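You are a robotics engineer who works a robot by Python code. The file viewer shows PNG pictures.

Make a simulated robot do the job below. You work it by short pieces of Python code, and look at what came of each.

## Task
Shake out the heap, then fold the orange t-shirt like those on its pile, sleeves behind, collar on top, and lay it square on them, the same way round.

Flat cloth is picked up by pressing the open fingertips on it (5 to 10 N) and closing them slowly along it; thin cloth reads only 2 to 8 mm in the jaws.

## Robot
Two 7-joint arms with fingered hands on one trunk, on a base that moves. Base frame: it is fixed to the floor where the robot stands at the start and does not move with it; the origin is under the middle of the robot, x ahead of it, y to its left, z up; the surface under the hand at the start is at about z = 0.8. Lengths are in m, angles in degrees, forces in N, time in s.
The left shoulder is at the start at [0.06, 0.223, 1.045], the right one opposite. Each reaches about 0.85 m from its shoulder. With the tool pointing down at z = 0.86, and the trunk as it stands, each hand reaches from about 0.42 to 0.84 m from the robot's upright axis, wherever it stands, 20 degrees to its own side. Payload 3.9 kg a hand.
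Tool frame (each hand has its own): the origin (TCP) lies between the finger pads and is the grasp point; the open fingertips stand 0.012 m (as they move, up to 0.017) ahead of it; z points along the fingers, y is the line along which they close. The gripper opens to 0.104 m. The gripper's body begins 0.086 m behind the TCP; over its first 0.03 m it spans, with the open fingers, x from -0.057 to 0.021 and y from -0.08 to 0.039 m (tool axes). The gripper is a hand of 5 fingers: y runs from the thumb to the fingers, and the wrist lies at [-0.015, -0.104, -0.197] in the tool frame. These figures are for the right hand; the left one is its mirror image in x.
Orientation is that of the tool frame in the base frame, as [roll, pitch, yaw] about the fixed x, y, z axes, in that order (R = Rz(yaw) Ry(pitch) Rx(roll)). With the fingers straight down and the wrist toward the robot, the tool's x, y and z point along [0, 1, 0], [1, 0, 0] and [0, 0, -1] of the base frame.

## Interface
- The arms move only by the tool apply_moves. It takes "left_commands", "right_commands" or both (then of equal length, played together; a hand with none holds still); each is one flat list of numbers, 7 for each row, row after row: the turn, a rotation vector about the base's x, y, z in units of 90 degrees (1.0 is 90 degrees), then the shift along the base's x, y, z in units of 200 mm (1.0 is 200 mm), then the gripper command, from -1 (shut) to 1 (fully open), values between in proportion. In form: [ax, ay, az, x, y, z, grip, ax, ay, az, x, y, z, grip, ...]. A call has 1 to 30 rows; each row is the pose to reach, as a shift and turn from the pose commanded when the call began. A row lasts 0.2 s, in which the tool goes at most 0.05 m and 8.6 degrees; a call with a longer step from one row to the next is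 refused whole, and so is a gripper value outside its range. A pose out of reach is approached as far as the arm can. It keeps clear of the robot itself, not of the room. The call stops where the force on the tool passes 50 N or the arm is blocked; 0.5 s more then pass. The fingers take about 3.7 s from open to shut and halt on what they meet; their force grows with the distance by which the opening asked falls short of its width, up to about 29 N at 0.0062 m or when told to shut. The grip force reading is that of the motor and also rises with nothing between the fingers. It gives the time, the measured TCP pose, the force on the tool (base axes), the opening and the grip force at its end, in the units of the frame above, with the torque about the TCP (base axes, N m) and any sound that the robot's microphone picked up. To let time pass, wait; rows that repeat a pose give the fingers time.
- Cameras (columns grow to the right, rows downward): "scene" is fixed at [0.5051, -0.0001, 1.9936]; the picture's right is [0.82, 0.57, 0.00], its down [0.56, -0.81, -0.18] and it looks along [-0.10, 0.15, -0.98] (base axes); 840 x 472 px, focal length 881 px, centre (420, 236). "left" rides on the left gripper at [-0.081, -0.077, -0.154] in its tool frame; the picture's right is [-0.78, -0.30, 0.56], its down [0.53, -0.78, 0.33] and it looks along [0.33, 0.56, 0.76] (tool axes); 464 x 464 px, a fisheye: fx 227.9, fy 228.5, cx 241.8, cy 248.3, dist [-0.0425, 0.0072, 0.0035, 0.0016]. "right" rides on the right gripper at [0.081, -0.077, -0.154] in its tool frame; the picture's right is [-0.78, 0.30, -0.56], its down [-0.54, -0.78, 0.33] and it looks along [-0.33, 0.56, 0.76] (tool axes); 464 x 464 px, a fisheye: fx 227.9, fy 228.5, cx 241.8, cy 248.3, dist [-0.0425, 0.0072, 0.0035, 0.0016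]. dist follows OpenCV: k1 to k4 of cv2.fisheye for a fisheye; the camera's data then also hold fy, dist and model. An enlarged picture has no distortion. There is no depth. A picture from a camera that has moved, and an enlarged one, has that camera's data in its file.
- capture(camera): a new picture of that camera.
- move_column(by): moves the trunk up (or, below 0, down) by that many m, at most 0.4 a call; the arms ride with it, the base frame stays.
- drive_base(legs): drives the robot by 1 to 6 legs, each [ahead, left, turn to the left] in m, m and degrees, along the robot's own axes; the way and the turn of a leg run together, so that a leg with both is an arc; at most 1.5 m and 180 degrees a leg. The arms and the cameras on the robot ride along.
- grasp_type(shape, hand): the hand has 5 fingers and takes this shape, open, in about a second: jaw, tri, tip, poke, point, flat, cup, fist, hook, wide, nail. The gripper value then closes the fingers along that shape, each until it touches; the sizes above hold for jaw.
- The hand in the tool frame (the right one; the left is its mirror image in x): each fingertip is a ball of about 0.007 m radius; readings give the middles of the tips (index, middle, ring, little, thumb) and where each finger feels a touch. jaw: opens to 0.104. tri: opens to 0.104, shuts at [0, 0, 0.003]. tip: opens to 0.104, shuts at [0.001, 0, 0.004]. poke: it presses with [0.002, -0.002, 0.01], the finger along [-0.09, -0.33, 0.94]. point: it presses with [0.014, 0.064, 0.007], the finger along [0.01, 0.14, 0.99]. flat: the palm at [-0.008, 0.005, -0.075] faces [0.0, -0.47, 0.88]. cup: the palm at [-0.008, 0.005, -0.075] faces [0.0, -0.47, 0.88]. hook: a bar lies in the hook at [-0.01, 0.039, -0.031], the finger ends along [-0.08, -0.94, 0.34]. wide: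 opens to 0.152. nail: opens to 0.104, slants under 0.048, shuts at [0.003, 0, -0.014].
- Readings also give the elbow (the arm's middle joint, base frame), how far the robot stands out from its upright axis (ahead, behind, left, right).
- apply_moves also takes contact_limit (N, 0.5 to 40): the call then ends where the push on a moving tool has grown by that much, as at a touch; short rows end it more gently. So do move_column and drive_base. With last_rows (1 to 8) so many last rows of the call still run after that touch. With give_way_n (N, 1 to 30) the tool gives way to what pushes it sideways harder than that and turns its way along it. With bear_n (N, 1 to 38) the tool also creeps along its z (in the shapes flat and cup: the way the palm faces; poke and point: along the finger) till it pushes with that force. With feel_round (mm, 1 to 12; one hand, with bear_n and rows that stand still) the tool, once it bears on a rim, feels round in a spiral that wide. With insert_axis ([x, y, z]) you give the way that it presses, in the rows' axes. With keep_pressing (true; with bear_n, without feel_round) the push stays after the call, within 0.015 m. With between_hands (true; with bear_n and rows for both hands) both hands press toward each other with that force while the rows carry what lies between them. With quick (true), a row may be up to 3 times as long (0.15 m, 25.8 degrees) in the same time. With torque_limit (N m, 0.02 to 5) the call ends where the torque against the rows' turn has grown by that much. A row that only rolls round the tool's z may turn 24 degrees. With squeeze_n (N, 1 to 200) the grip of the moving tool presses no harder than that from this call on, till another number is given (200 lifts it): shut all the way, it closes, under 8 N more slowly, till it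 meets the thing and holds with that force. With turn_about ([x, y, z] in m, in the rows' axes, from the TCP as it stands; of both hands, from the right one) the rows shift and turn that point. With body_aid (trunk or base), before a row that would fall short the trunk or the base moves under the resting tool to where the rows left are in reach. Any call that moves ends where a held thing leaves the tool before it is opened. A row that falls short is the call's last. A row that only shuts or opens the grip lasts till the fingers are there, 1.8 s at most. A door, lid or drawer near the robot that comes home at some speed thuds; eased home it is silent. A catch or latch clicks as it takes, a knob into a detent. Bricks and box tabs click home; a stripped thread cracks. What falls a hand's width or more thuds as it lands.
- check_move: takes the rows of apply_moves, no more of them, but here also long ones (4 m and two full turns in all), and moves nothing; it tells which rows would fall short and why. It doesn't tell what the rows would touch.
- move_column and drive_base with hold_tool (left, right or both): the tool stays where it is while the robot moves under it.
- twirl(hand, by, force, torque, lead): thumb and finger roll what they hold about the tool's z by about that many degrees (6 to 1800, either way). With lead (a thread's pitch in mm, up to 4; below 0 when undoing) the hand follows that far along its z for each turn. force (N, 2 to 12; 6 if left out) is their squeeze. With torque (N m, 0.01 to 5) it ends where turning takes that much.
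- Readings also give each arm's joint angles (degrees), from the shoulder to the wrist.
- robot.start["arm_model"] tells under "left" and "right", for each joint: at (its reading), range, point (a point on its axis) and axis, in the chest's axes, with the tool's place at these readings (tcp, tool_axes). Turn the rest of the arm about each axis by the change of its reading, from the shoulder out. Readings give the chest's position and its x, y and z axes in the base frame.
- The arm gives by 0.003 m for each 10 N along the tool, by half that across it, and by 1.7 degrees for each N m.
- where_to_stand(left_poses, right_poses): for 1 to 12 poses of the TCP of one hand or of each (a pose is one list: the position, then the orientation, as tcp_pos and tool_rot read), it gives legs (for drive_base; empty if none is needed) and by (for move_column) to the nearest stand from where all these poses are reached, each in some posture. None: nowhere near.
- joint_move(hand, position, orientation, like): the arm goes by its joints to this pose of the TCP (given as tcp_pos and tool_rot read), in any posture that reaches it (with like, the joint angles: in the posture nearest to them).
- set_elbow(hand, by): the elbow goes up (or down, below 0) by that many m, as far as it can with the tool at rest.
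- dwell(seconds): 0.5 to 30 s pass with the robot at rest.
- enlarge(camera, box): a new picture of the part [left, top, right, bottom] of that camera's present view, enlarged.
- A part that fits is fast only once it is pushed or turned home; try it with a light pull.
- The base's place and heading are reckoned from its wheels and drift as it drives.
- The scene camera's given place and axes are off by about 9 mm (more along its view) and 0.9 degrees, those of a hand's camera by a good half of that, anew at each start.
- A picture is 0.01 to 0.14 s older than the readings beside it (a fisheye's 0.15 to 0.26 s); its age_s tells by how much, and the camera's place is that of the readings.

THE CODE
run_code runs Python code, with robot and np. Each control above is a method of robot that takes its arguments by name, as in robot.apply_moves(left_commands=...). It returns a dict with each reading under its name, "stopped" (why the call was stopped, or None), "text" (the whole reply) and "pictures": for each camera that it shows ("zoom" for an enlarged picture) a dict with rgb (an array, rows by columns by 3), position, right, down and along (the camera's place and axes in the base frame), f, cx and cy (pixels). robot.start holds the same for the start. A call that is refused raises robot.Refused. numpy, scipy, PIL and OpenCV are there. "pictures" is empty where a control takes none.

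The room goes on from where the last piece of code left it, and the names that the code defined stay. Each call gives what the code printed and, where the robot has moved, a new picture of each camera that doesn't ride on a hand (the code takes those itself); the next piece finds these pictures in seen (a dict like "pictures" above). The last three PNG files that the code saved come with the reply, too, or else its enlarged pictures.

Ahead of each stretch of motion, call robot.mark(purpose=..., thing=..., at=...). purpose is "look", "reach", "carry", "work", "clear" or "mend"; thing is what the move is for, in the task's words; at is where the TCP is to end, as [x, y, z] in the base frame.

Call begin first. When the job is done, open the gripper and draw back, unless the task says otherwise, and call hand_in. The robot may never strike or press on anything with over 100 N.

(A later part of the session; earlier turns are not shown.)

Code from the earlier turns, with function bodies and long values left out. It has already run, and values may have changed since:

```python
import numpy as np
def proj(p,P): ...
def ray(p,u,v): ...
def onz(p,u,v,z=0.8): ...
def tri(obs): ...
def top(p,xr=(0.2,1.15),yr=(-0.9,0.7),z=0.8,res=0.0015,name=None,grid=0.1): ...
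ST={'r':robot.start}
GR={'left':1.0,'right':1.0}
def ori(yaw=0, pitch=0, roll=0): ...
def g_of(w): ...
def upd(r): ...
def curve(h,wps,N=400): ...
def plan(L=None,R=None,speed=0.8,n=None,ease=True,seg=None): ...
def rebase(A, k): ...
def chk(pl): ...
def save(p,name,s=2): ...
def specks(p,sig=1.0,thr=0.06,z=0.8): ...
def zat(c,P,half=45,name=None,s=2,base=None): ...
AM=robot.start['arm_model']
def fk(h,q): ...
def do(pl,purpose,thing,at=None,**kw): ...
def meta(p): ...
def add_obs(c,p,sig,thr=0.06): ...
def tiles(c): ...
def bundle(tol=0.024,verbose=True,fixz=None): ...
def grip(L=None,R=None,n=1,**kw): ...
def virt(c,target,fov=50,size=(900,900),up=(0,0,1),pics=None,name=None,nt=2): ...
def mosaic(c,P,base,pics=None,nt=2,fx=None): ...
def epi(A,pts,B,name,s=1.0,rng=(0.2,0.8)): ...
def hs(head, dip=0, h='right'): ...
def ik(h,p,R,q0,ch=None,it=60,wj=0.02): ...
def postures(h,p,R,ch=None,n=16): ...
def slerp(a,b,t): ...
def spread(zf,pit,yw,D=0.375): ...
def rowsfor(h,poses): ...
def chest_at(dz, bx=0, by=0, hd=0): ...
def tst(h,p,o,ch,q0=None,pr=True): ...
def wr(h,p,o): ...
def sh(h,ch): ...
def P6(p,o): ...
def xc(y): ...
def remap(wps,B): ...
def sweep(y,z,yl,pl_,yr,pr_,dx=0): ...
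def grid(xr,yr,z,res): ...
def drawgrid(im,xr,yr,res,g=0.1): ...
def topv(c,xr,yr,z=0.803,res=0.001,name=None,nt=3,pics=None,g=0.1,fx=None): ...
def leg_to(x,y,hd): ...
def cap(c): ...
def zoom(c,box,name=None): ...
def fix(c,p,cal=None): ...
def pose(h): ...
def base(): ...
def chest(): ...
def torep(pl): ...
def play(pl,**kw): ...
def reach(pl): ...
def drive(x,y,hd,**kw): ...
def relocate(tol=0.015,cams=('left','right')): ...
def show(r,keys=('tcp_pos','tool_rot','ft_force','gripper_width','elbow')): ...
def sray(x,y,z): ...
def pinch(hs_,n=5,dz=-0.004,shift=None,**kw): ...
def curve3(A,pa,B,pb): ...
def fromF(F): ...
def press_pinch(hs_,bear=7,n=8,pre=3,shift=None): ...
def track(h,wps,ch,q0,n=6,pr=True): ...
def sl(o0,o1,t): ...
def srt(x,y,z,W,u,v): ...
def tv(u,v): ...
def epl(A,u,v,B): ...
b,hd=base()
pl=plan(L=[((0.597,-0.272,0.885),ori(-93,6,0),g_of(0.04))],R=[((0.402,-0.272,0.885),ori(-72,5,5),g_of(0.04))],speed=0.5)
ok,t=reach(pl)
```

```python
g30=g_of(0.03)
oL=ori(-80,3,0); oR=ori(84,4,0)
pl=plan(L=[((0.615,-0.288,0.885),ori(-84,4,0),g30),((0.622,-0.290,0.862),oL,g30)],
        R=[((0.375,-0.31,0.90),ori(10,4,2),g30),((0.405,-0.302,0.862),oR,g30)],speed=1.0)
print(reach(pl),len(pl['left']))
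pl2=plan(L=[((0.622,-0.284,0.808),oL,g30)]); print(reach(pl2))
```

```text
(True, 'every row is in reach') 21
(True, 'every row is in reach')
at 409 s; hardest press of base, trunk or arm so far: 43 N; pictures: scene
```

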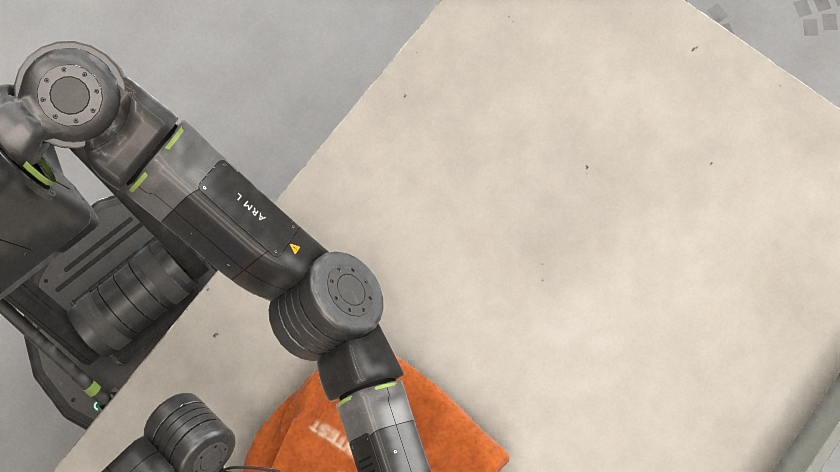

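```python
r=do(pl,'mend','shoulders of the orange t-shirt')
for h in('left','right'): print(np.round(pose(h)[0]+pose(h)[1].apply(r[h+'_fingertips']),3))
VR=virt('right',(0.44,-0.28,0.82),fov=70,name='vr.png',size=(900,800))
VL=virt('left',(0.60,-0.28,0.82),fov=70,name='vl.png',size=(900,800))
topv('right',(0.33,0.52),(-0.36,-0.18),z=0.806,res=0.0003,name='tr.png',g=0.05)
```

```text
t 414.3 stopped: None ['hardest press of base, trunk or arm so far: 43 N']
  left tcp_pos=[0.6196, -0.2951, 0.8622] tool_rot=[177.2, 0.2, 10.2] ft_force=[-0.3, -0.1, 0.0] gripper_width=0.0313 elbow=[0.363, -0.008, 1.051]
  right tcp_pos=[0.4041, -0.3062, 0.8614] tool_rot=[176.1, 0.0, 173.8] ft_force=[0.1, -0.2, -0.3] gripper_width=0.0304 elbow=[0.18, -0.605, 1.148]
[[ 0.619 -0.314  0.86 ]
 [ 0.636 -0.312  0.859]
 [ 0.653 -0.309  0.863]
 [ 0.668 -0.307  0.875]
 [ 0.617 -0.269  0.857]]
[[ 0.403 -0.279  0.858]
 [ 0.419 -0.281  0.859]
 [ 0.437 -0.283  0.863]
 [ 0.451 -0.283  0.874]
 [ 0.404 -0.325  0.857]]
at 414 s; hardest press of base, trunk or arm so far: 43 N; pictures: scene, vr.png, vl.png, tr.png
```

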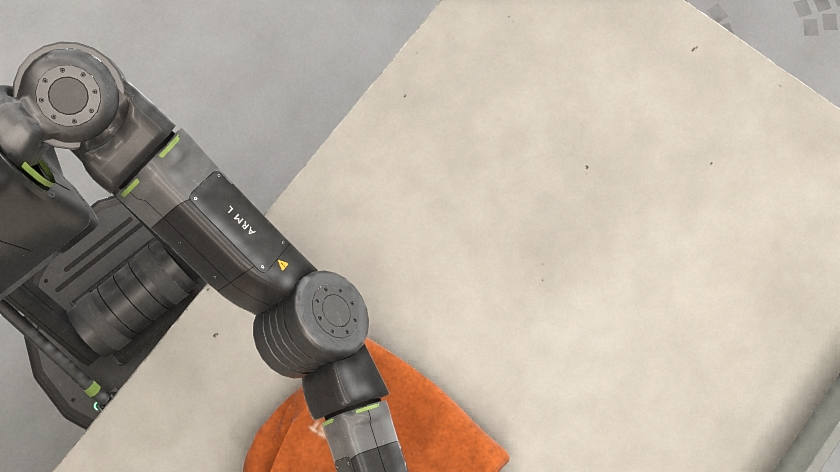

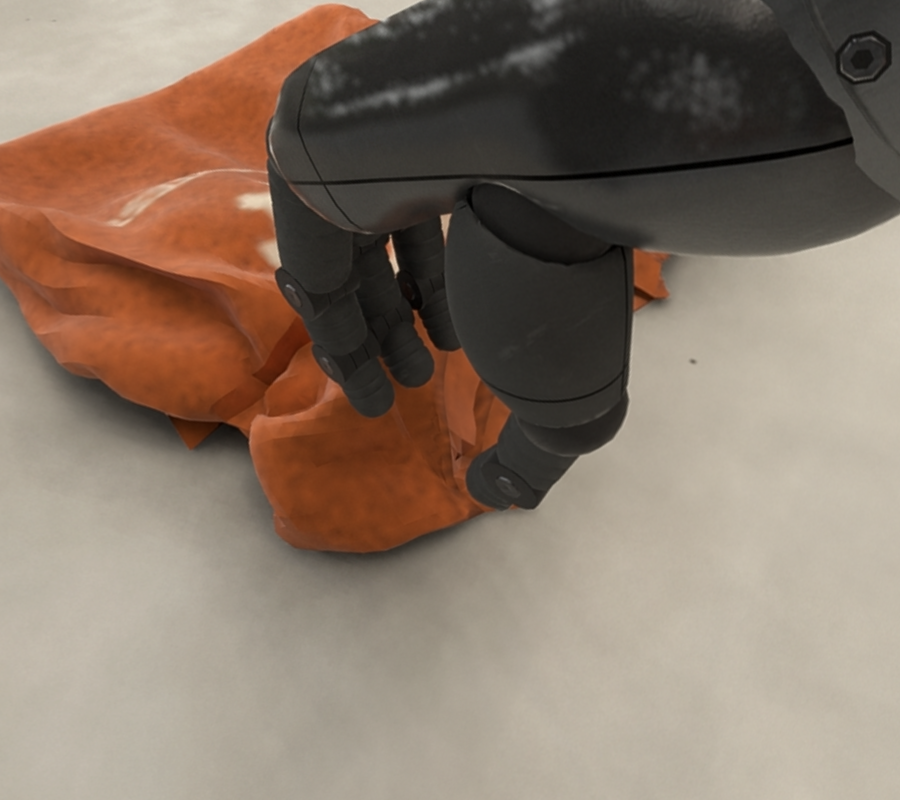

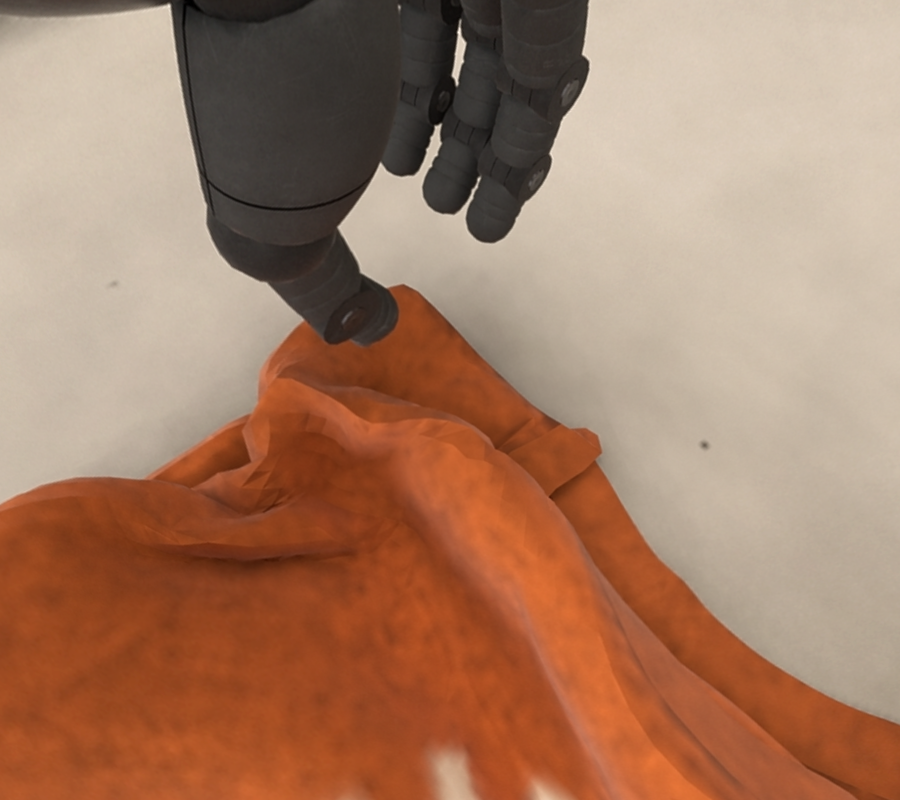

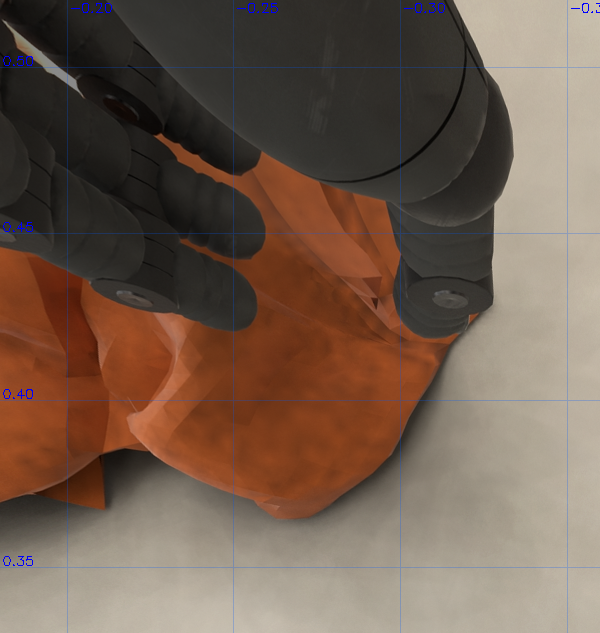

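```python
pl=plan(L=[((0.622,-0.286,0.835),oL,g30),((0.622,-0.280,0.818),oL,g30)],R=[((0.403,-0.295,0.835),oR,g30),((0.403,-0.282,0.818),oR,g30)],speed=0.4)
r=do(pl,'mend','shoulders of the orange t-shirt')
r=press_pinch(['left','right'],bear=7,n=7)
VR=virt('right',pose('right')[0],fov=55,name='vr.png',size=(800,700))
VL=virt('left',pose('left')[0],fov=55,name='vl.png',size=(800,700))
```

```text
t 415.6 stopped: None ['hardest press of base, trunk or arm so far: 43 N']
  left tcp_pos=[0.6209, -0.2845, 0.818] tool_rot=[177.0, -0.4, 9.7] ft_force=[-0.1, -0.3, 1.0] gripper_width=0.0313 elbow=[0.356, -0.01, 1.036]
  right tcp_pos=[0.4005, -0.2858, 0.8189] tool_rot=[176.1, 0.0, 174.3] ft_force=[0.3, -0.9, 0.3] gripper_width=0.0304 elbow=[0.19, -0.59, 1.121]
t 420.1 stopped: None ['hardest press of base, trunk or arm so far: 43 N']
  left tcp_pos=[0.6211, -0.2862, 0.811] tool_rot=[176.8, -0.4, 9.7] ft_force=[-2.0, 0.7, 7.4] gripper_width=0.0062 elbow=[0.354, -0.017, 1.036]
  right tcp_pos=[0.4006, -0.2845, 0.8099] tool_rot=[175.9, 0.0, 174.3] ft_force=[0.1, 0.2, 2.3] gripper_width=0.0025 elbow=[0.19, -0.587, 1.114]
left 28.5 [[-0.0033, 0.0145, 0.0114], None, None, None, None] [[-0.0011, 0.0121, 0.0039], [0.011, 0.0111, 0.004], [0.0278, 0.0071, 0.0003], [0.042, 0.0078, -0.0118], [0.0012, -0.0016, 0.0005]]
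right 28.7 None [[0.0085, -0.0037, -0.0026], [-0.0109, 0.0028, 0.0], [-0.0284, 0.0033, -0.0004], [-0.0422, 0.007, -0.0112], [0.0011, 0.0175, -0.0091]]
at 421 s; hardest press of base, trunk or arm so far: 43 N; pictures: scene, vr.png, vl.png
```

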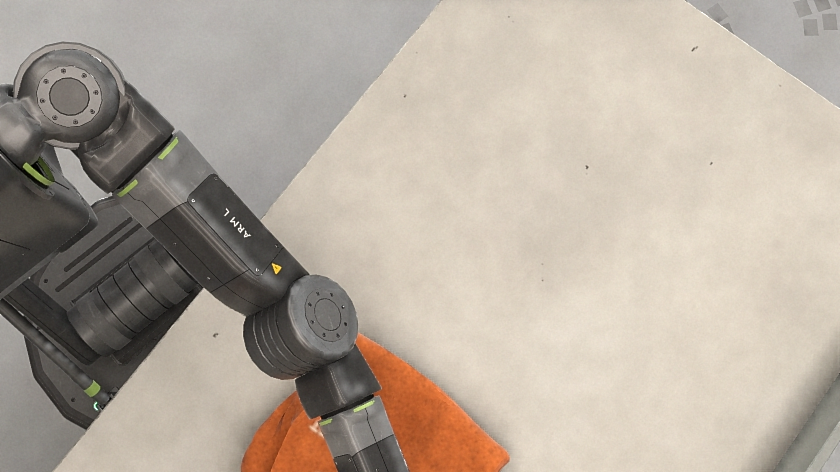

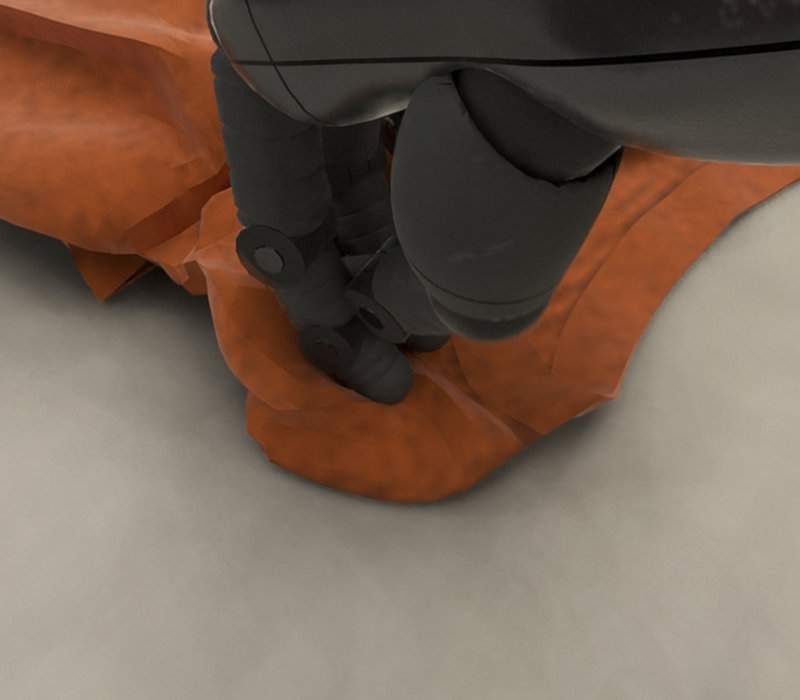

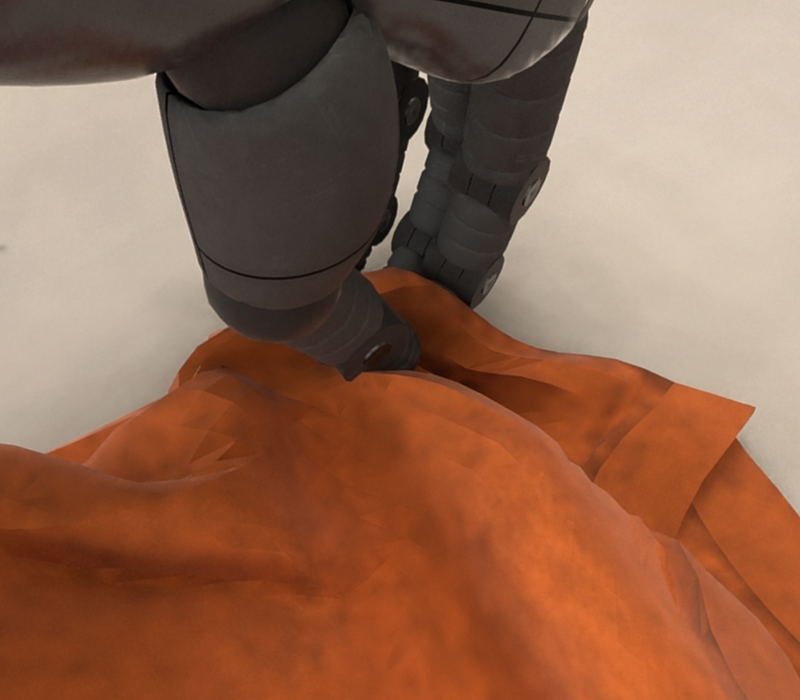

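```python
g40=g_of(0.04)
pl=plan(R=[((0.401,-0.281,0.835),oR,-1),((0.400,-0.286,0.85),oR,g40)],n=9)
r=do(pl,'mend','shoulder of the orange t-shirt')
r=grip(R=g40)
print(np.round(pose('right')[0]+pose('right')[1].apply(r['right_fingertips']),3))
topv('right',(0.33,0.52),(-0.37,-0.19),z=0.806,res=0.0003,name='tr.png',g=0.05)
topv('left',(0.33,0.66),(-0.37,-0.19),z=0.806,res=0.0004,name='tl.png',g=0.05)
```

```text
t 422.9 stopped: None ['hardest press of base, trunk or arm so far: 43 N']
  left tcp_pos=[0.6212, -0.2862, 0.811] tool_rot=[176.8, -0.5, 9.7] ft_force=[-1.6, 0.9, 7.5] gripper_width=0.0059 elbow=[0.354, -0.016, 1.036]
  right tcp_pos=[0.3981, -0.291, 0.85] tool_rot=[176.1, 0.0, 173.8] ft_force=[0.3, -0.4, -0.4] gripper_width=0.0276 elbow=[0.184, -0.6, 1.136]
t 423.6 stopped: None ['hardest press of base, trunk or arm so far: 43 N']
  left tcp_pos=[0.6212, -0.2862, 0.811] tool_rot=[176.8, -0.5, 9.7] ft_force=[-1.4, 0.4, 7.2] gripper_width=0.0059 elbow=[0.354, -0.016, 1.036]
  right tcp_pos=[0.3982, -0.2911, 0.8499] tool_rot=[176.1, 0.0, 173.8] ft_force=[0.3, -0.4, -0.4] gripper_width=0.0415 elbow=[0.184, -0.6, 1.136]
[[ 0.397 -0.259  0.848]
 [ 0.415 -0.261  0.847]
 [ 0.43  -0.263  0.852]
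 [ 0.446 -0.262  0.863]
 [ 0.399 -0.315  0.845]]
at 424 s; hardest press of base, trunk or arm so far: 43 N; pictures: scene, tr.png, tl.png
```

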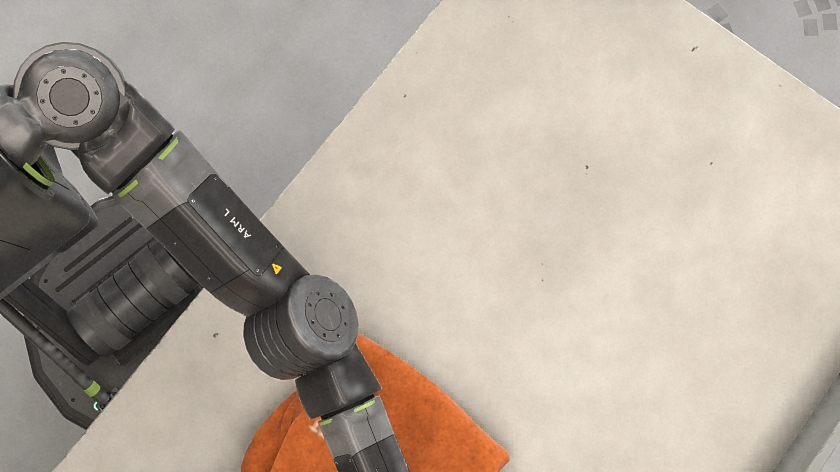

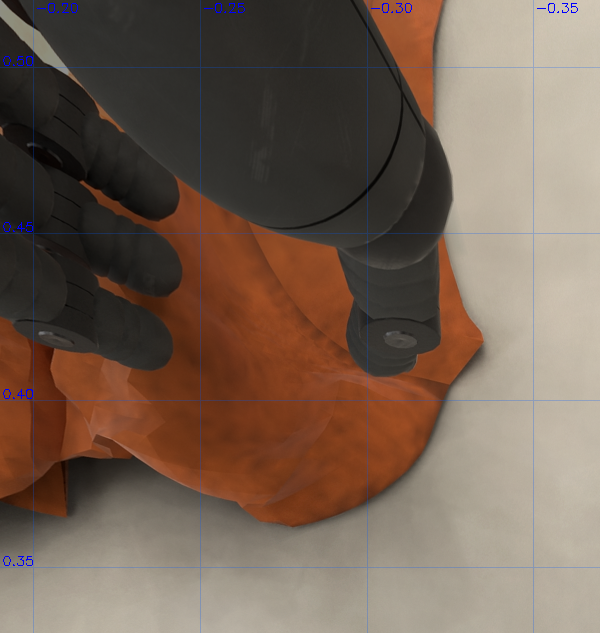

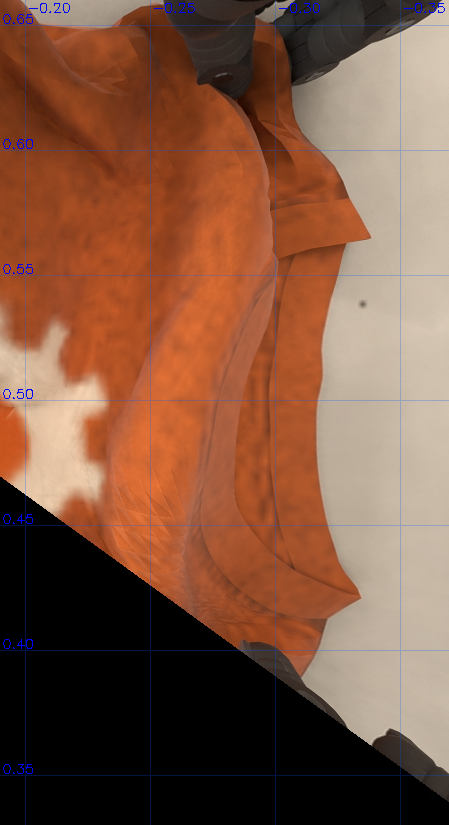

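```python
oR=ori(84,5,0)
pl=plan(R=[((0.392,-0.278,0.818),oR,g40)],speed=0.4)
r=do(pl,'mend','shoulder of the orange t-shirt')
r=press_pinch(['right'],bear=7,n=9,shift={'right':(0,-0.008,0)})
VR=virt('right',pose('right')[0],fov=55,name='vr.png',size=(800,700))
```

```text
t 429.0 stopped: None ['hardest press of base, trunk or arm so far: 43 N']
  left tcp_pos=[0.6213, -0.2862, 0.811] tool_rot=[176.8, -0.5, 9.7] ft_force=[-1.8, 0.5, 6.8] gripper_width=0.0059 elbow=[0.354, -0.017, 1.037]
  right tcp_pos=[0.3897, -0.282, 0.8183] tool_rot=[175.1, 0.2, 173.8] ft_force=[0.4, -0.5, 0.6] gripper_width=0.0403 elbow=[0.184, -0.595, 1.12]
t 433.3 stopped: None ['hardest press of base, trunk or arm so far: 43 N']
  left tcp_pos=[0.6211, -0.2861, 0.811] tool_rot=[176.7, -0.5, 9.7] ft_force=[-1.1, 0.3, 6.5] gripper_width=0.0059 elbow=[0.354, -0.018, 1.038]
  right tcp_pos=[0.3901, -0.2876, 0.8139] tool_rot=[174.7, 0.3, 173.9] ft_force=[-0.5, 1.2, 8.3] gripper_width=0.0102 elbow=[0.181, -0.598, 1.114]
right 29.1 None [[0.0031, 0.0142, 0.0028], [-0.0111, 0.0121, 0.0025], [-0.0266, 0.0088, 0.0016], [-0.0422, 0.0098, -0.0127], [-0.0002, -0.0006, -0.0011]]
at 434 s; hardest press of base, trunk or arm so far: 43 N; pictures: scene, vr.png
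```

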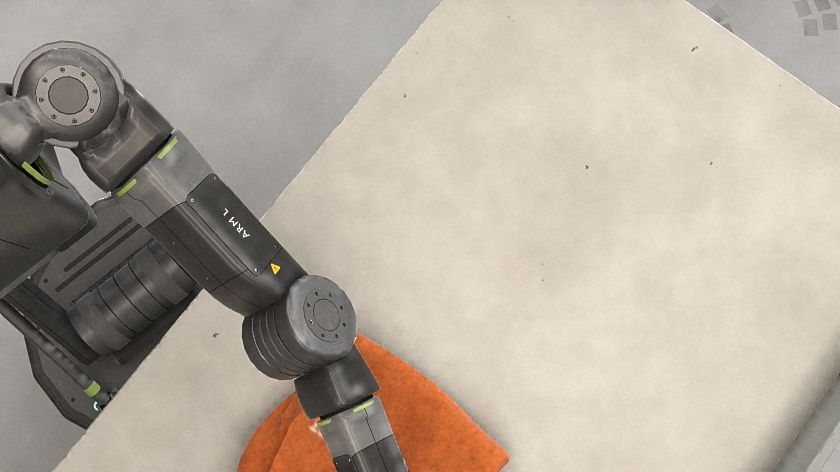

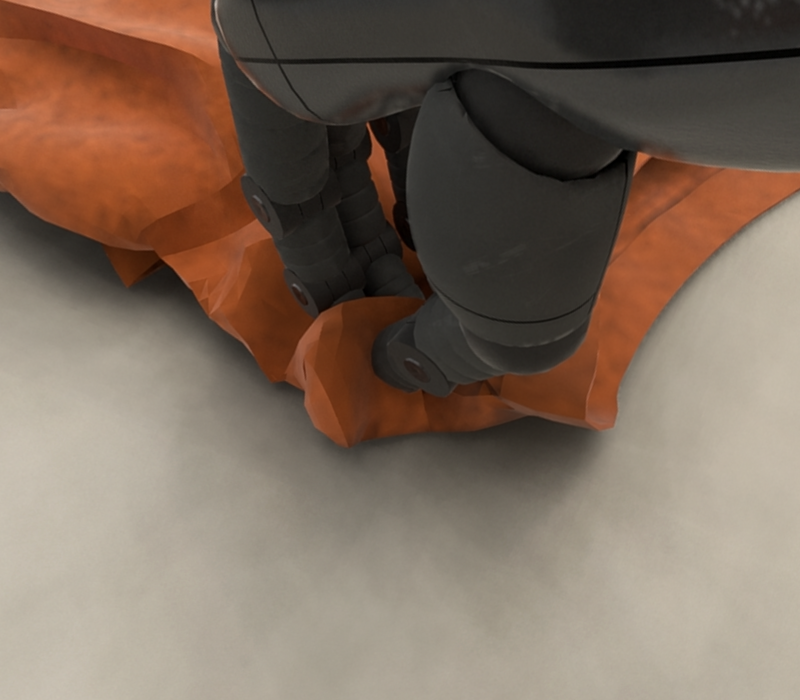

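```python
print(pose('left')[0],pose('right')[0],base(),GR)
pl=plan(L=[((0.623,-0.278,0.885),ori(-80,6,0)),((0.625,-0.14,1.03),ori(-78,22,0)),((0.626,0.0,1.168),ori(-76,38,0))],
        R=[((0.394,-0.278,0.875),ori(84,4,0)),((0.396,-0.14,1.018),ori(82,4,0)),((0.398,0.0,1.153),ori(80,4,0))],speed=0.7)
ok,t=reach(pl); print(ok,t)
if ok:
    r=do(pl,'mend','collar half of the orange t-shirt')
    V=virt('left',(0.52,0.0,1.05),fov=100,name='vl.png',size=(900,900))
    V=virt('right',(0.50,-0.03,0.97),fov=100,name='vr.png',size=(900,900),up=(1,0,0))
```

```text
[ 0.62314417 -0.2817016   0.811     ] [ 0.39214571 -0.2834232   0.8139    ] (array([-0.01777171, -0.16121638,  0.        ]), np.float64(-15.64503527006274)) {'left': -1.0, 'right': -1.0}
True every row is in reach
t 442.0 stopped: None ['hardest press of base, trunk or arm so far: 43 N']
  left tcp_pos=[0.6234, -0.0029, 1.1641] tool_rot=[142.4, 0.2, 14.1] ft_force=[-0.1, -0.4, -0.7] gripper_width=0.005 elbow=[0.335, 0.207, 1.09]
  right tcp_pos=[0.395, -0.0059, 1.1483] tool_rot=[176.1, -0.2, 169.8] ft_force=[0.8, -0.6, -0.7] gripper_width=0.0012 elbow=[0.2381, -0.389, 1.305]
at 443 s; hardest press of base, trunk or arm so far: 43 N; pictures: scene, vl.png, vr.png
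```

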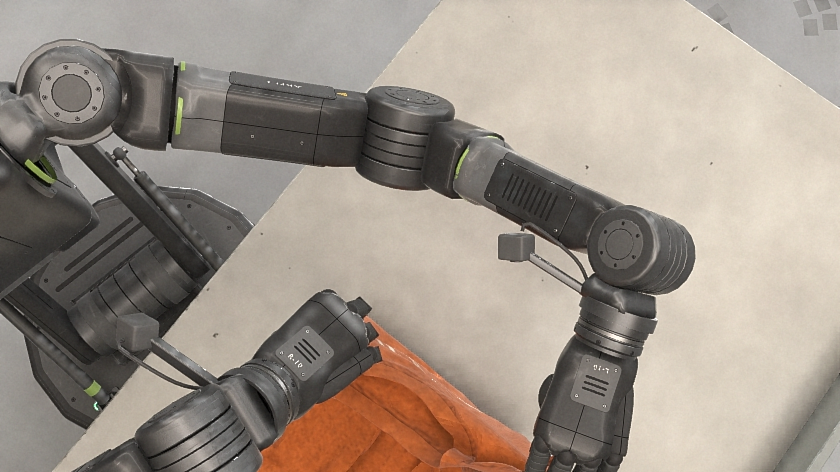

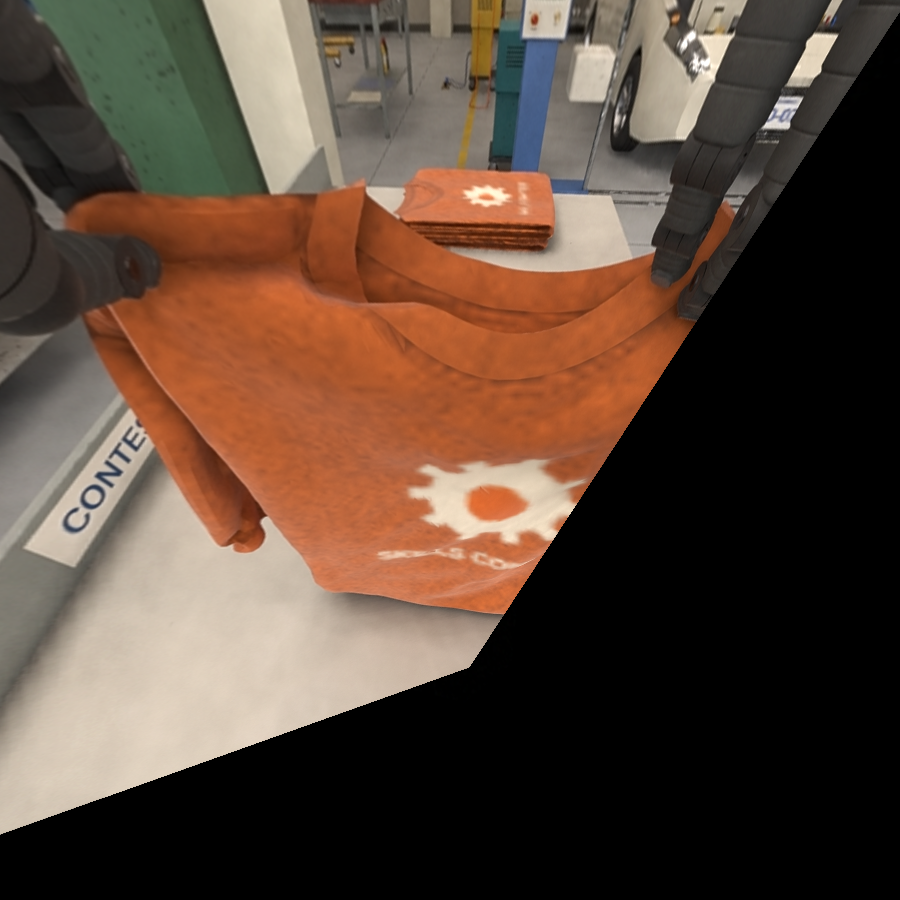

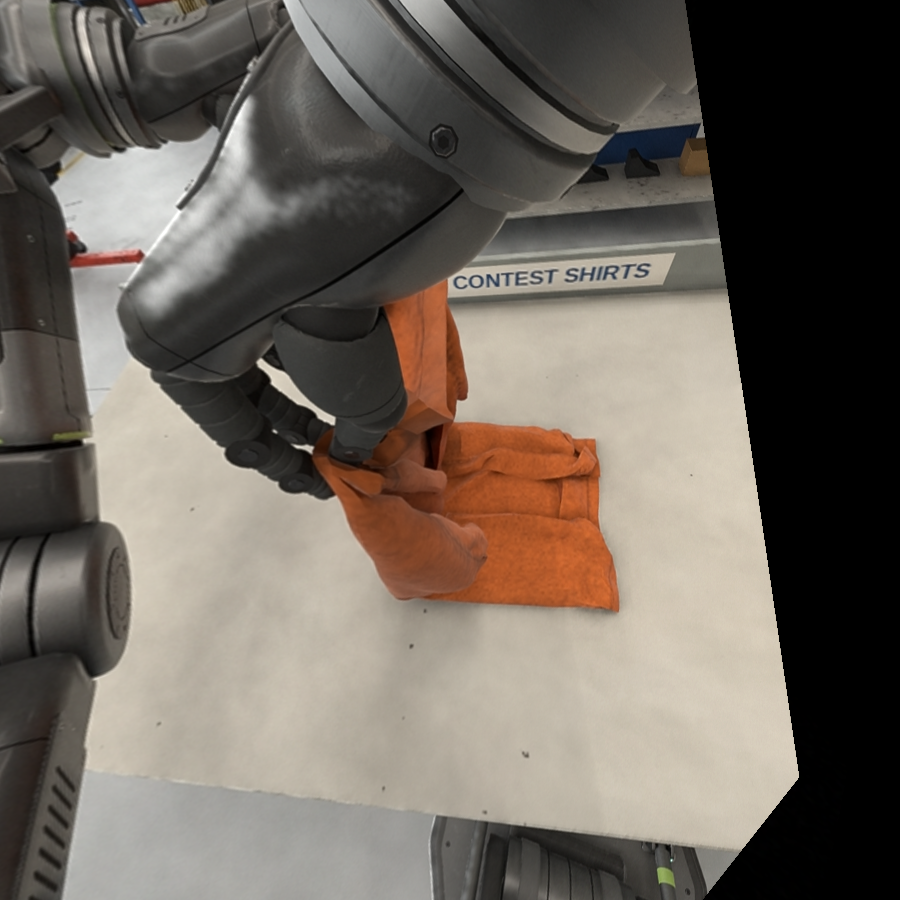

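```python
print(base(),chest()); show(ST['r'])
p=cap('scene'); save(p,'sc.png',2)
save(cap('left'),'l.png',2); save(cap('right'),'r.png',2)
```

```text
(array([-0.01777171, -0.16121638,  0.        ]), np.float64(-15.64503527006274)) (array([-0.03408053, -0.15203202,  1.172     ]), array([[ 0.96106222,  0.2729773 ,  0.04190881],
       [-0.27287816,  0.96196231, -0.0091598 ],
       [-0.0428    , -0.0026    ,  0.9991    ]]))
t 442.0 stopped: None ['hardest press of base, trunk or arm so far: 43 N']
  left tcp_pos=[0.6234, -0.0029, 1.1641] tool_rot=[142.4, 0.2, 14.1] ft_force=[-0.1, -0.4, -0.7] gripper_width=0.005 elbow=[0.335, 0.207, 1.09]
  right tcp_pos=[0.395, -0.0059, 1.1483] tool_rot=[176.1, -0.2, 169.8] ft_force=[0.8, -0.6, -0.7] gripper_width=0.0012 elbow=[0.2381, -0.389, 1.305]
at 443 s; hardest press of base, trunk or arm so far: 43 N; pictures: sc.png, l.png, r.png
```

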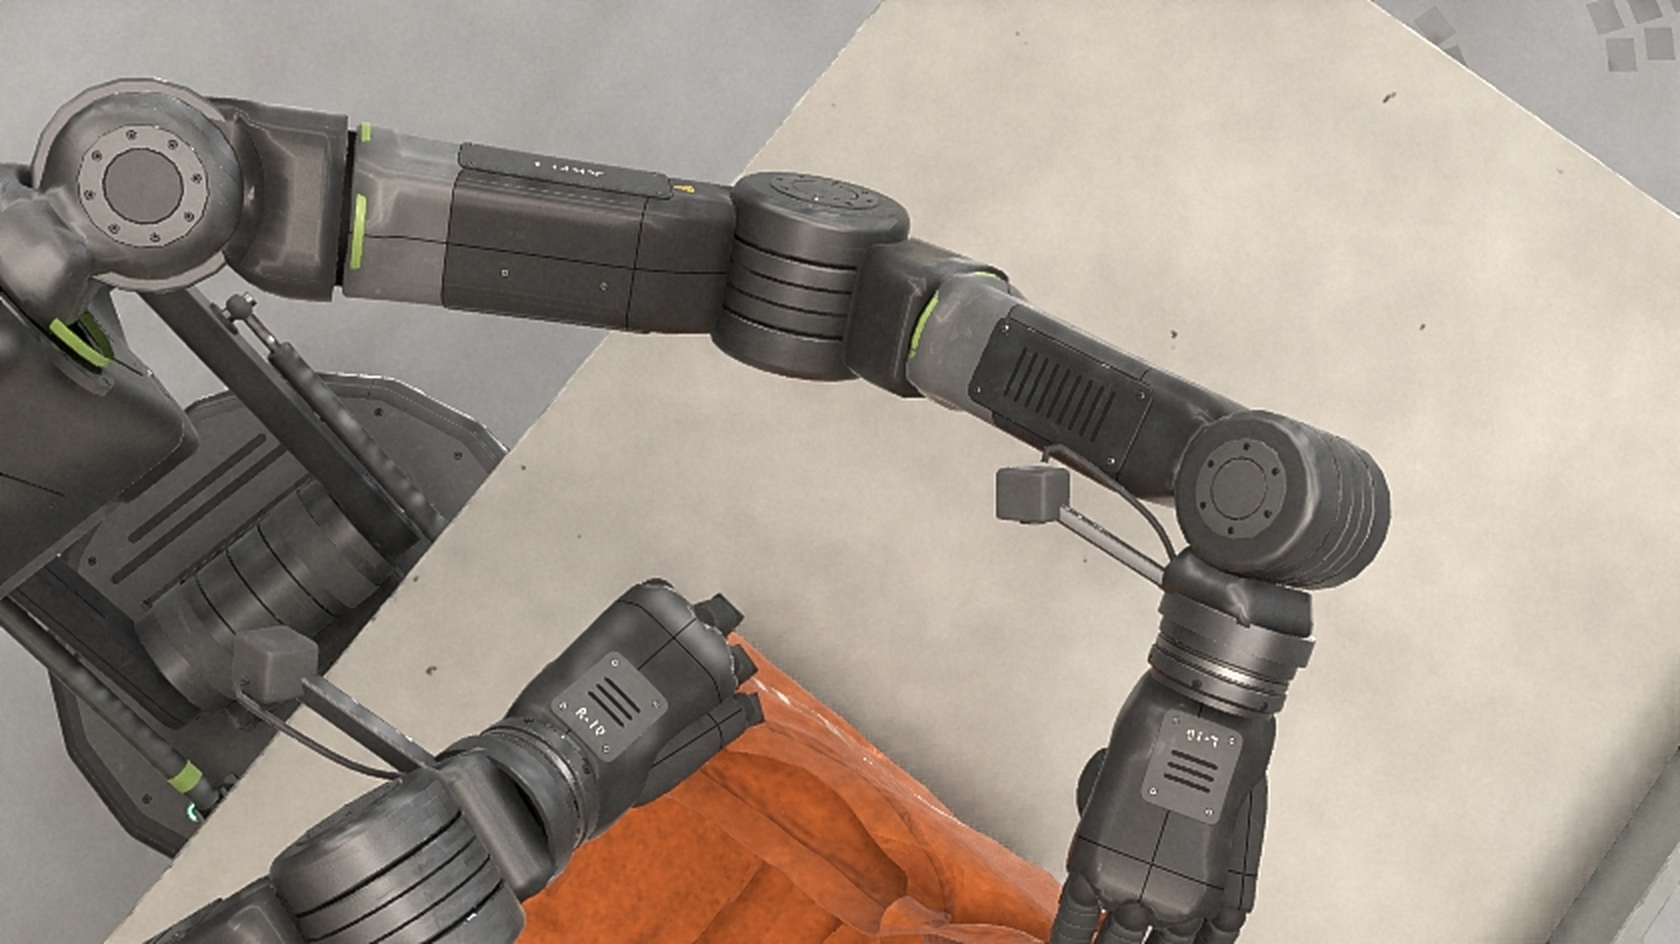

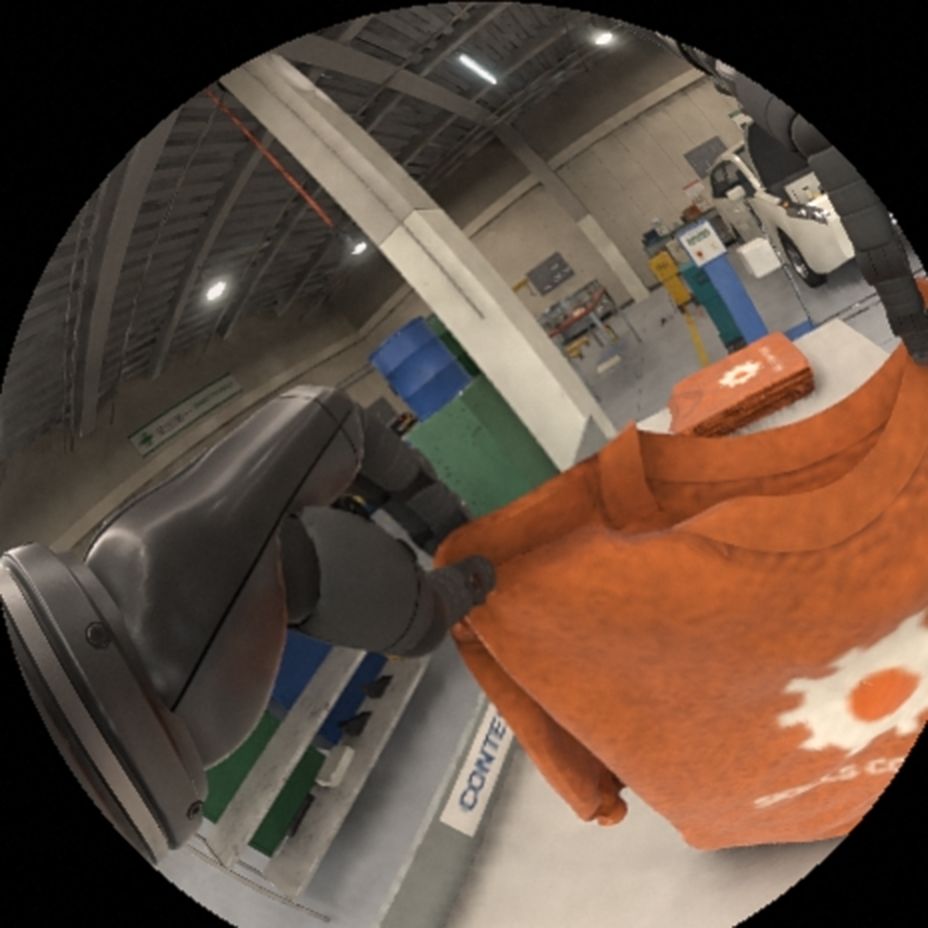

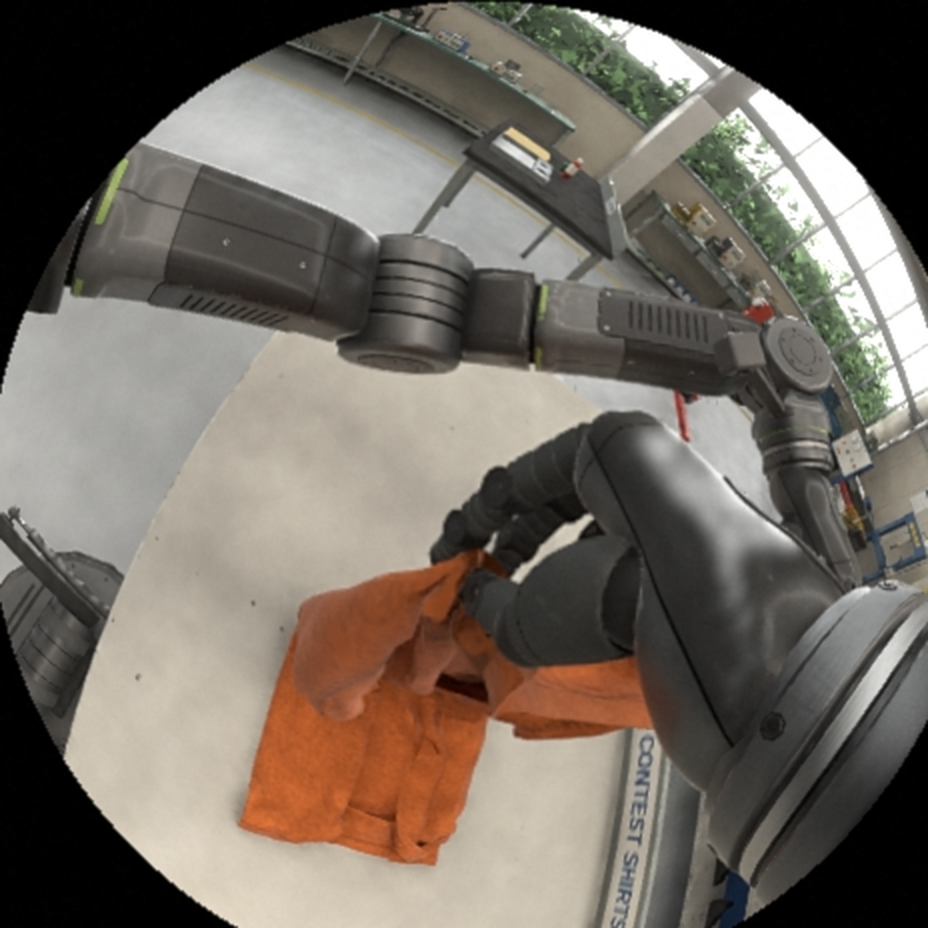

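```python
r=ST['r']
print(np.array(AM['left']['range'])); print(np.array(AM['right']['range']))
def sim_base(h,q0,b0,b1,dz0,dz1,n=10):
    q=np.array(q0,float); p,o=pose(h)
    for t in np.linspace(0,1,n+1)[1:]:
        b=np.array(b0)*(1-t)+np.array(b1)*t; ch=chest_at(dz0*(1-t)+dz1*t,*b)
        q,e,a,el=ik(h,p,o,q,ch,it=30)
    print(h,'after base',np.round(q),round(e,4),round(a,1),np.round(el,2),'d',round(np.linalg.norm(wr(h,p,o)-sh(h,ch)),3))
    return q,ch
for b1 in [(0.0,0.25,-12),(0.0,0.2,-5),(0.0,0.15,5)]:
    print(b1)
    for h,end in (('left',((0.626,0.37,0.845),ori(-76,35))),('right',((0.398,0.355,0.845),ori(80,-20)))):
        q,ch=sim_base(h,r[h+'_joint angles'],(-0.018,-0.161,-15.6),b1,0.12,0.12)
        track(h,[pose(h),end],ch,q)
```

```text
[[ -66.  170.]
 [ -23.  147.]
 [-147.  147.]
 [   2.  144.]
 [-164.  164.]
 [-115.  115.]
 [-172.  172.]]
[[ -66.  170.]
 [ -23.  147.]
 [-147.  147.]
 [   2.  144.]
 [-164.  164.]
 [-115.  115.]
 [-172.  172.]]
(0.0, 0.25, -12)
left after base [ 84.   2. -41.  52.  84. -52. -33.] 0.0 0.0 [0.39 0.39 1.12] d 0.583
  left [0.63 0.37 0.84] OK  [ 41.  33. -18.  57. 108. -70. -83.] 0.0 0.0 el [0.29 0.59 0.96] d 0.573
right after base [ 97.  48. -63.  92. 122. -89. -39.] 0.0 0.0 [ 0.16 -0.25  1.19] d 0.466
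  right [0.4  0.36 0.84] OK  [ 81. -11. -94.  74.  80. -68.  -7.] 0.0 0.0 el [0.3  0.04 1.1 ] d 0.529
(0.0, 0.2, -5)
left after base [ 85.  -1. -41.  49.  90. -55. -39.] 0.0 0.0 [0.37 0.37 1.13] d 0.59
  left [0.63 0.37 0.84] OK  [ 52.  27. -22.  40. 107. -78. -91.] 0.0 0.0 el [0.29 0.54 0.99] d 0.605
right after base [ 97.  54. -62. 102. 120. -84. -29.] 0.0 0.0 [ 0.2  -0.3   1.19] d 0.428
  right [0.4  0.36 0.84] OK  [ 81. -12. -94.  70.  79. -68.  -2.] 0.0 0.0 el [0.33 0.03 1.1 ] d 0.538
(0.0, 0.15, 5)
left after base [ 89. -10. -42.  36.  99. -59. -51.] 0.0 0.0 [0.34 0.33 1.16] d 0.612
  left [0.63 0.37 0.84] BAD [  65.   17.  -29.   20.  107.  -84. -100.] 0.022 0.8 el [0.29 0.49 1.03] d 0.652
right after base [ 98.  62. -62. 112. 119. -79. -18.] 0.0 0.0 [ 0.24 -0.34  1.19] d 0.385
  right [0.4  0.36 0.84] OK  [ 82.  -9. -93.  69.  78. -68.   4.] 0.0 0.0 el [0.36 0.03 1.1 ] d 0.542
at 443 s; hardest press of base, trunk or arm so far: 43 N; pictures: none, as the robot has not moved
```

```python
robot.mark(purpose='work',thing='orange t-shirt',at=[0.626,0.0,1.165])
r=drive(0.0,0.25,-12,hold_tool='both')
print(pose('left')[0],pose('right')[0],r['left_joint angles'],r['right_joint angles'],chest()[0])
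save(cap('left'),'l.png',2); save(cap('right'),'r.png',2)
```

```text
t 451.9 stopped: None ['hardest press of base, trunk or arm so far: 43 N']
  left tcp_pos=[0.6217, -0.0093, 1.164] tool_rot=[142.3, 0.1, 14.3] ft_force=[-0.4, -0.1, -0.7] gripper_width=0.005 elbow=[0.381, 0.376, 1.127]
  right tcp_pos=[0.3928, -0.012, 1.1483] tool_rot=[176.2, -0.2, 170.1] ft_force=[0.4, -0.5, -0.7] gripper_width=0.0012 elbow=[0.128, -0.256, 1.245]
[-0.0036, 0.2428, -12.5]
[ 0.62347863 -0.00490115  1.164     ] [ 0.39458132 -0.00782073  1.1483    ] [81.7, -0.1, -37.9, 50.1, 81.8, -52.9, -34.5] [111.0, 50.1, -86.5, 90.5, 133.0, -80.0, -47.6] [-0.01686647  0.25028468  1.1727    ]
at 452 s; hardest press of base, trunk or arm so far: 43 N; pictures: scene, l.png, r.png
```

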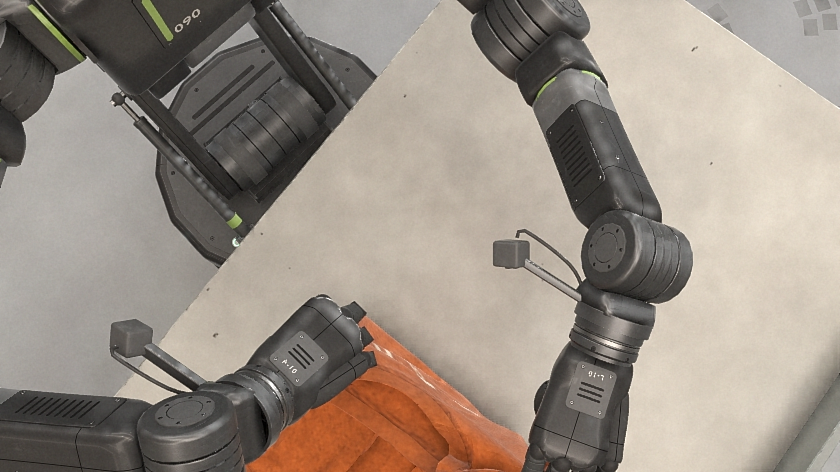

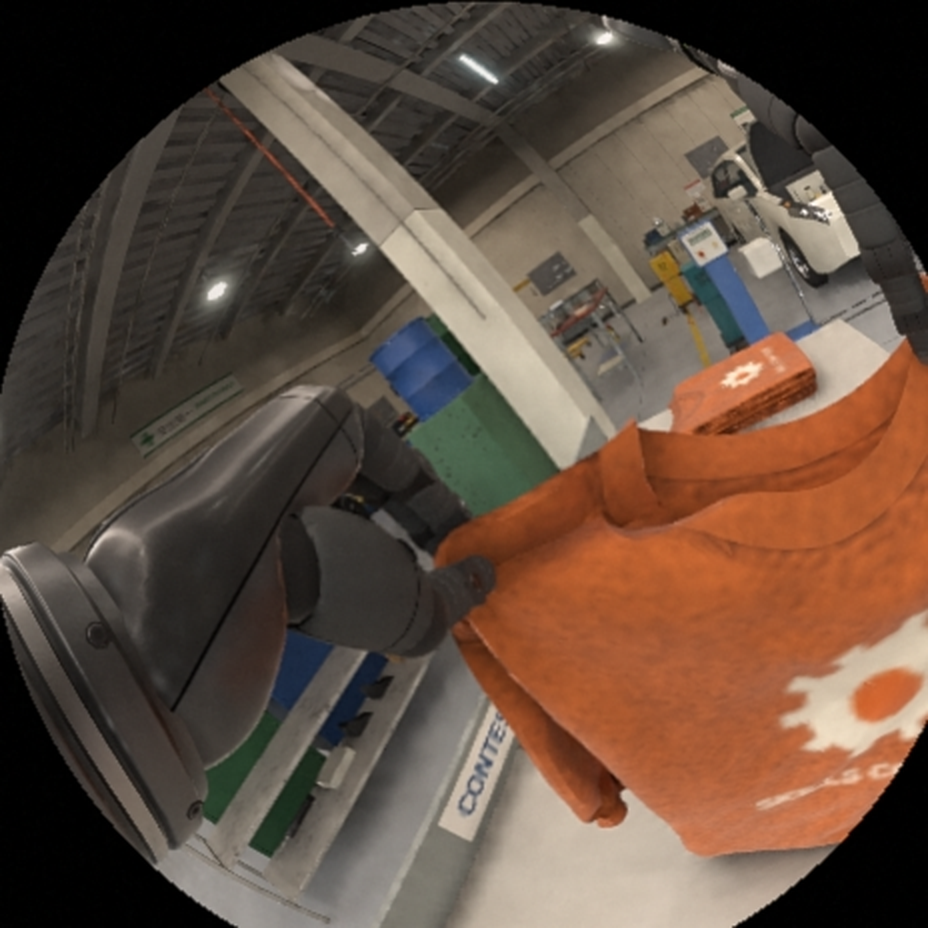

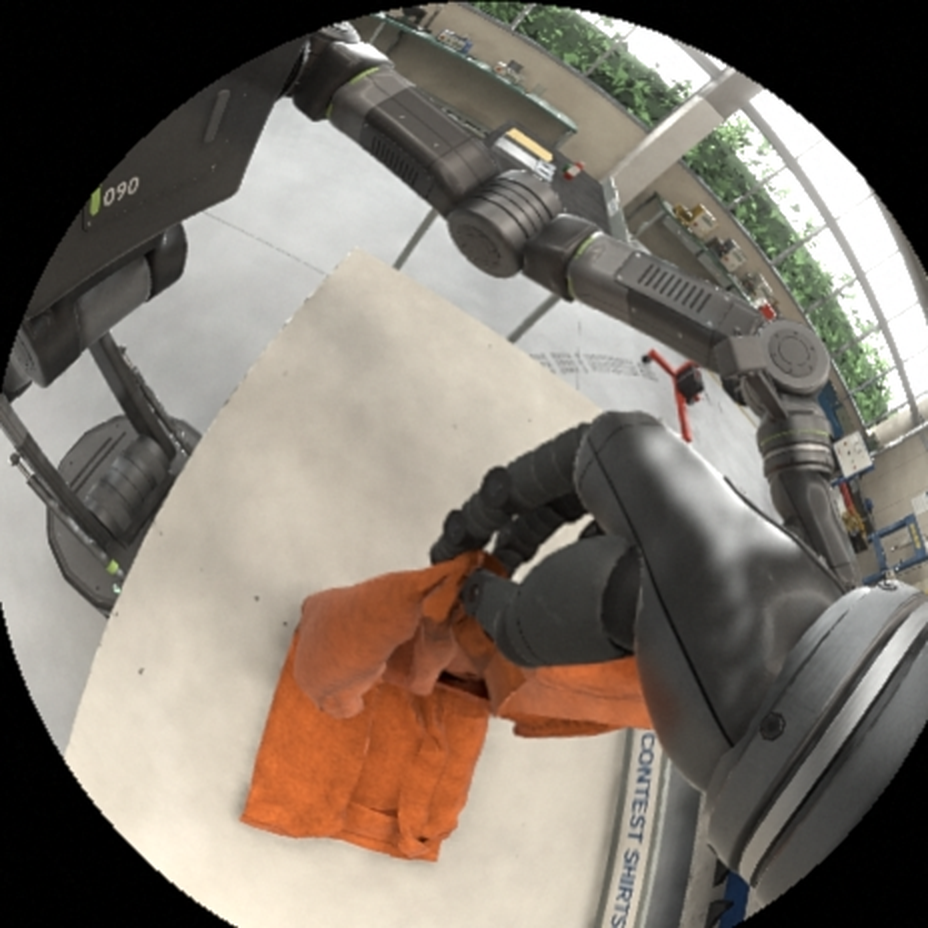

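```python
pl=plan(L=[((0.6245,0.30,0.905),ori(-76,33),-1)],R=[((0.3955,0.288,0.895),ori(80,-12),-1)],speed=0.6)
print(len(pl['left']))
r=do(pl,'work','orange t-shirt'); show(r)
save(cap('left'),'l.png',2); save(cap('right'),'r.png',2)
```

```text
16
t 456.6 stopped: None ['hardest press of base, trunk or arm so far: 43 N']
  left tcp_pos=[0.6234, 0.298, 0.9048] tool_rot=[146.9, -0.1, 14.1] ft_force=[-0.6, -0.2, -0.3] gripper_width=0.005 elbow=[0.3, 0.576, 0.975]
  right tcp_pos=[0.3946, 0.2865, 0.8949] tool_rot=[-167.9, -0.1, 170.1] ft_force=[0.4, -0.6, -0.6] gripper_width=0.0012 elbow=[0.29, -0.048, 1.198]
t 456.6 stopped: None ['hardest press of base, trunk or arm so far: 43 N']
  left tcp_pos=[0.6234, 0.298, 0.9048] tool_rot=[146.9, -0.1, 14.1] ft_force=[-0.6, -0.2, -0.3] gripper_width=0.005 elbow=[0.3, 0.576, 0.975]
  right tcp_pos=[0.3946, 0.2865, 0.8949] tool_rot=[-167.9, -0.1, 170.1] ft_force=[0.4, -0.6, -0.6] gripper_width=0.0012 elbow=[0.29, -0.048, 1.198]
at 457 s; hardest press of base, trunk or arm so far: 43 N; pictures: scene, l.png, r.png
```

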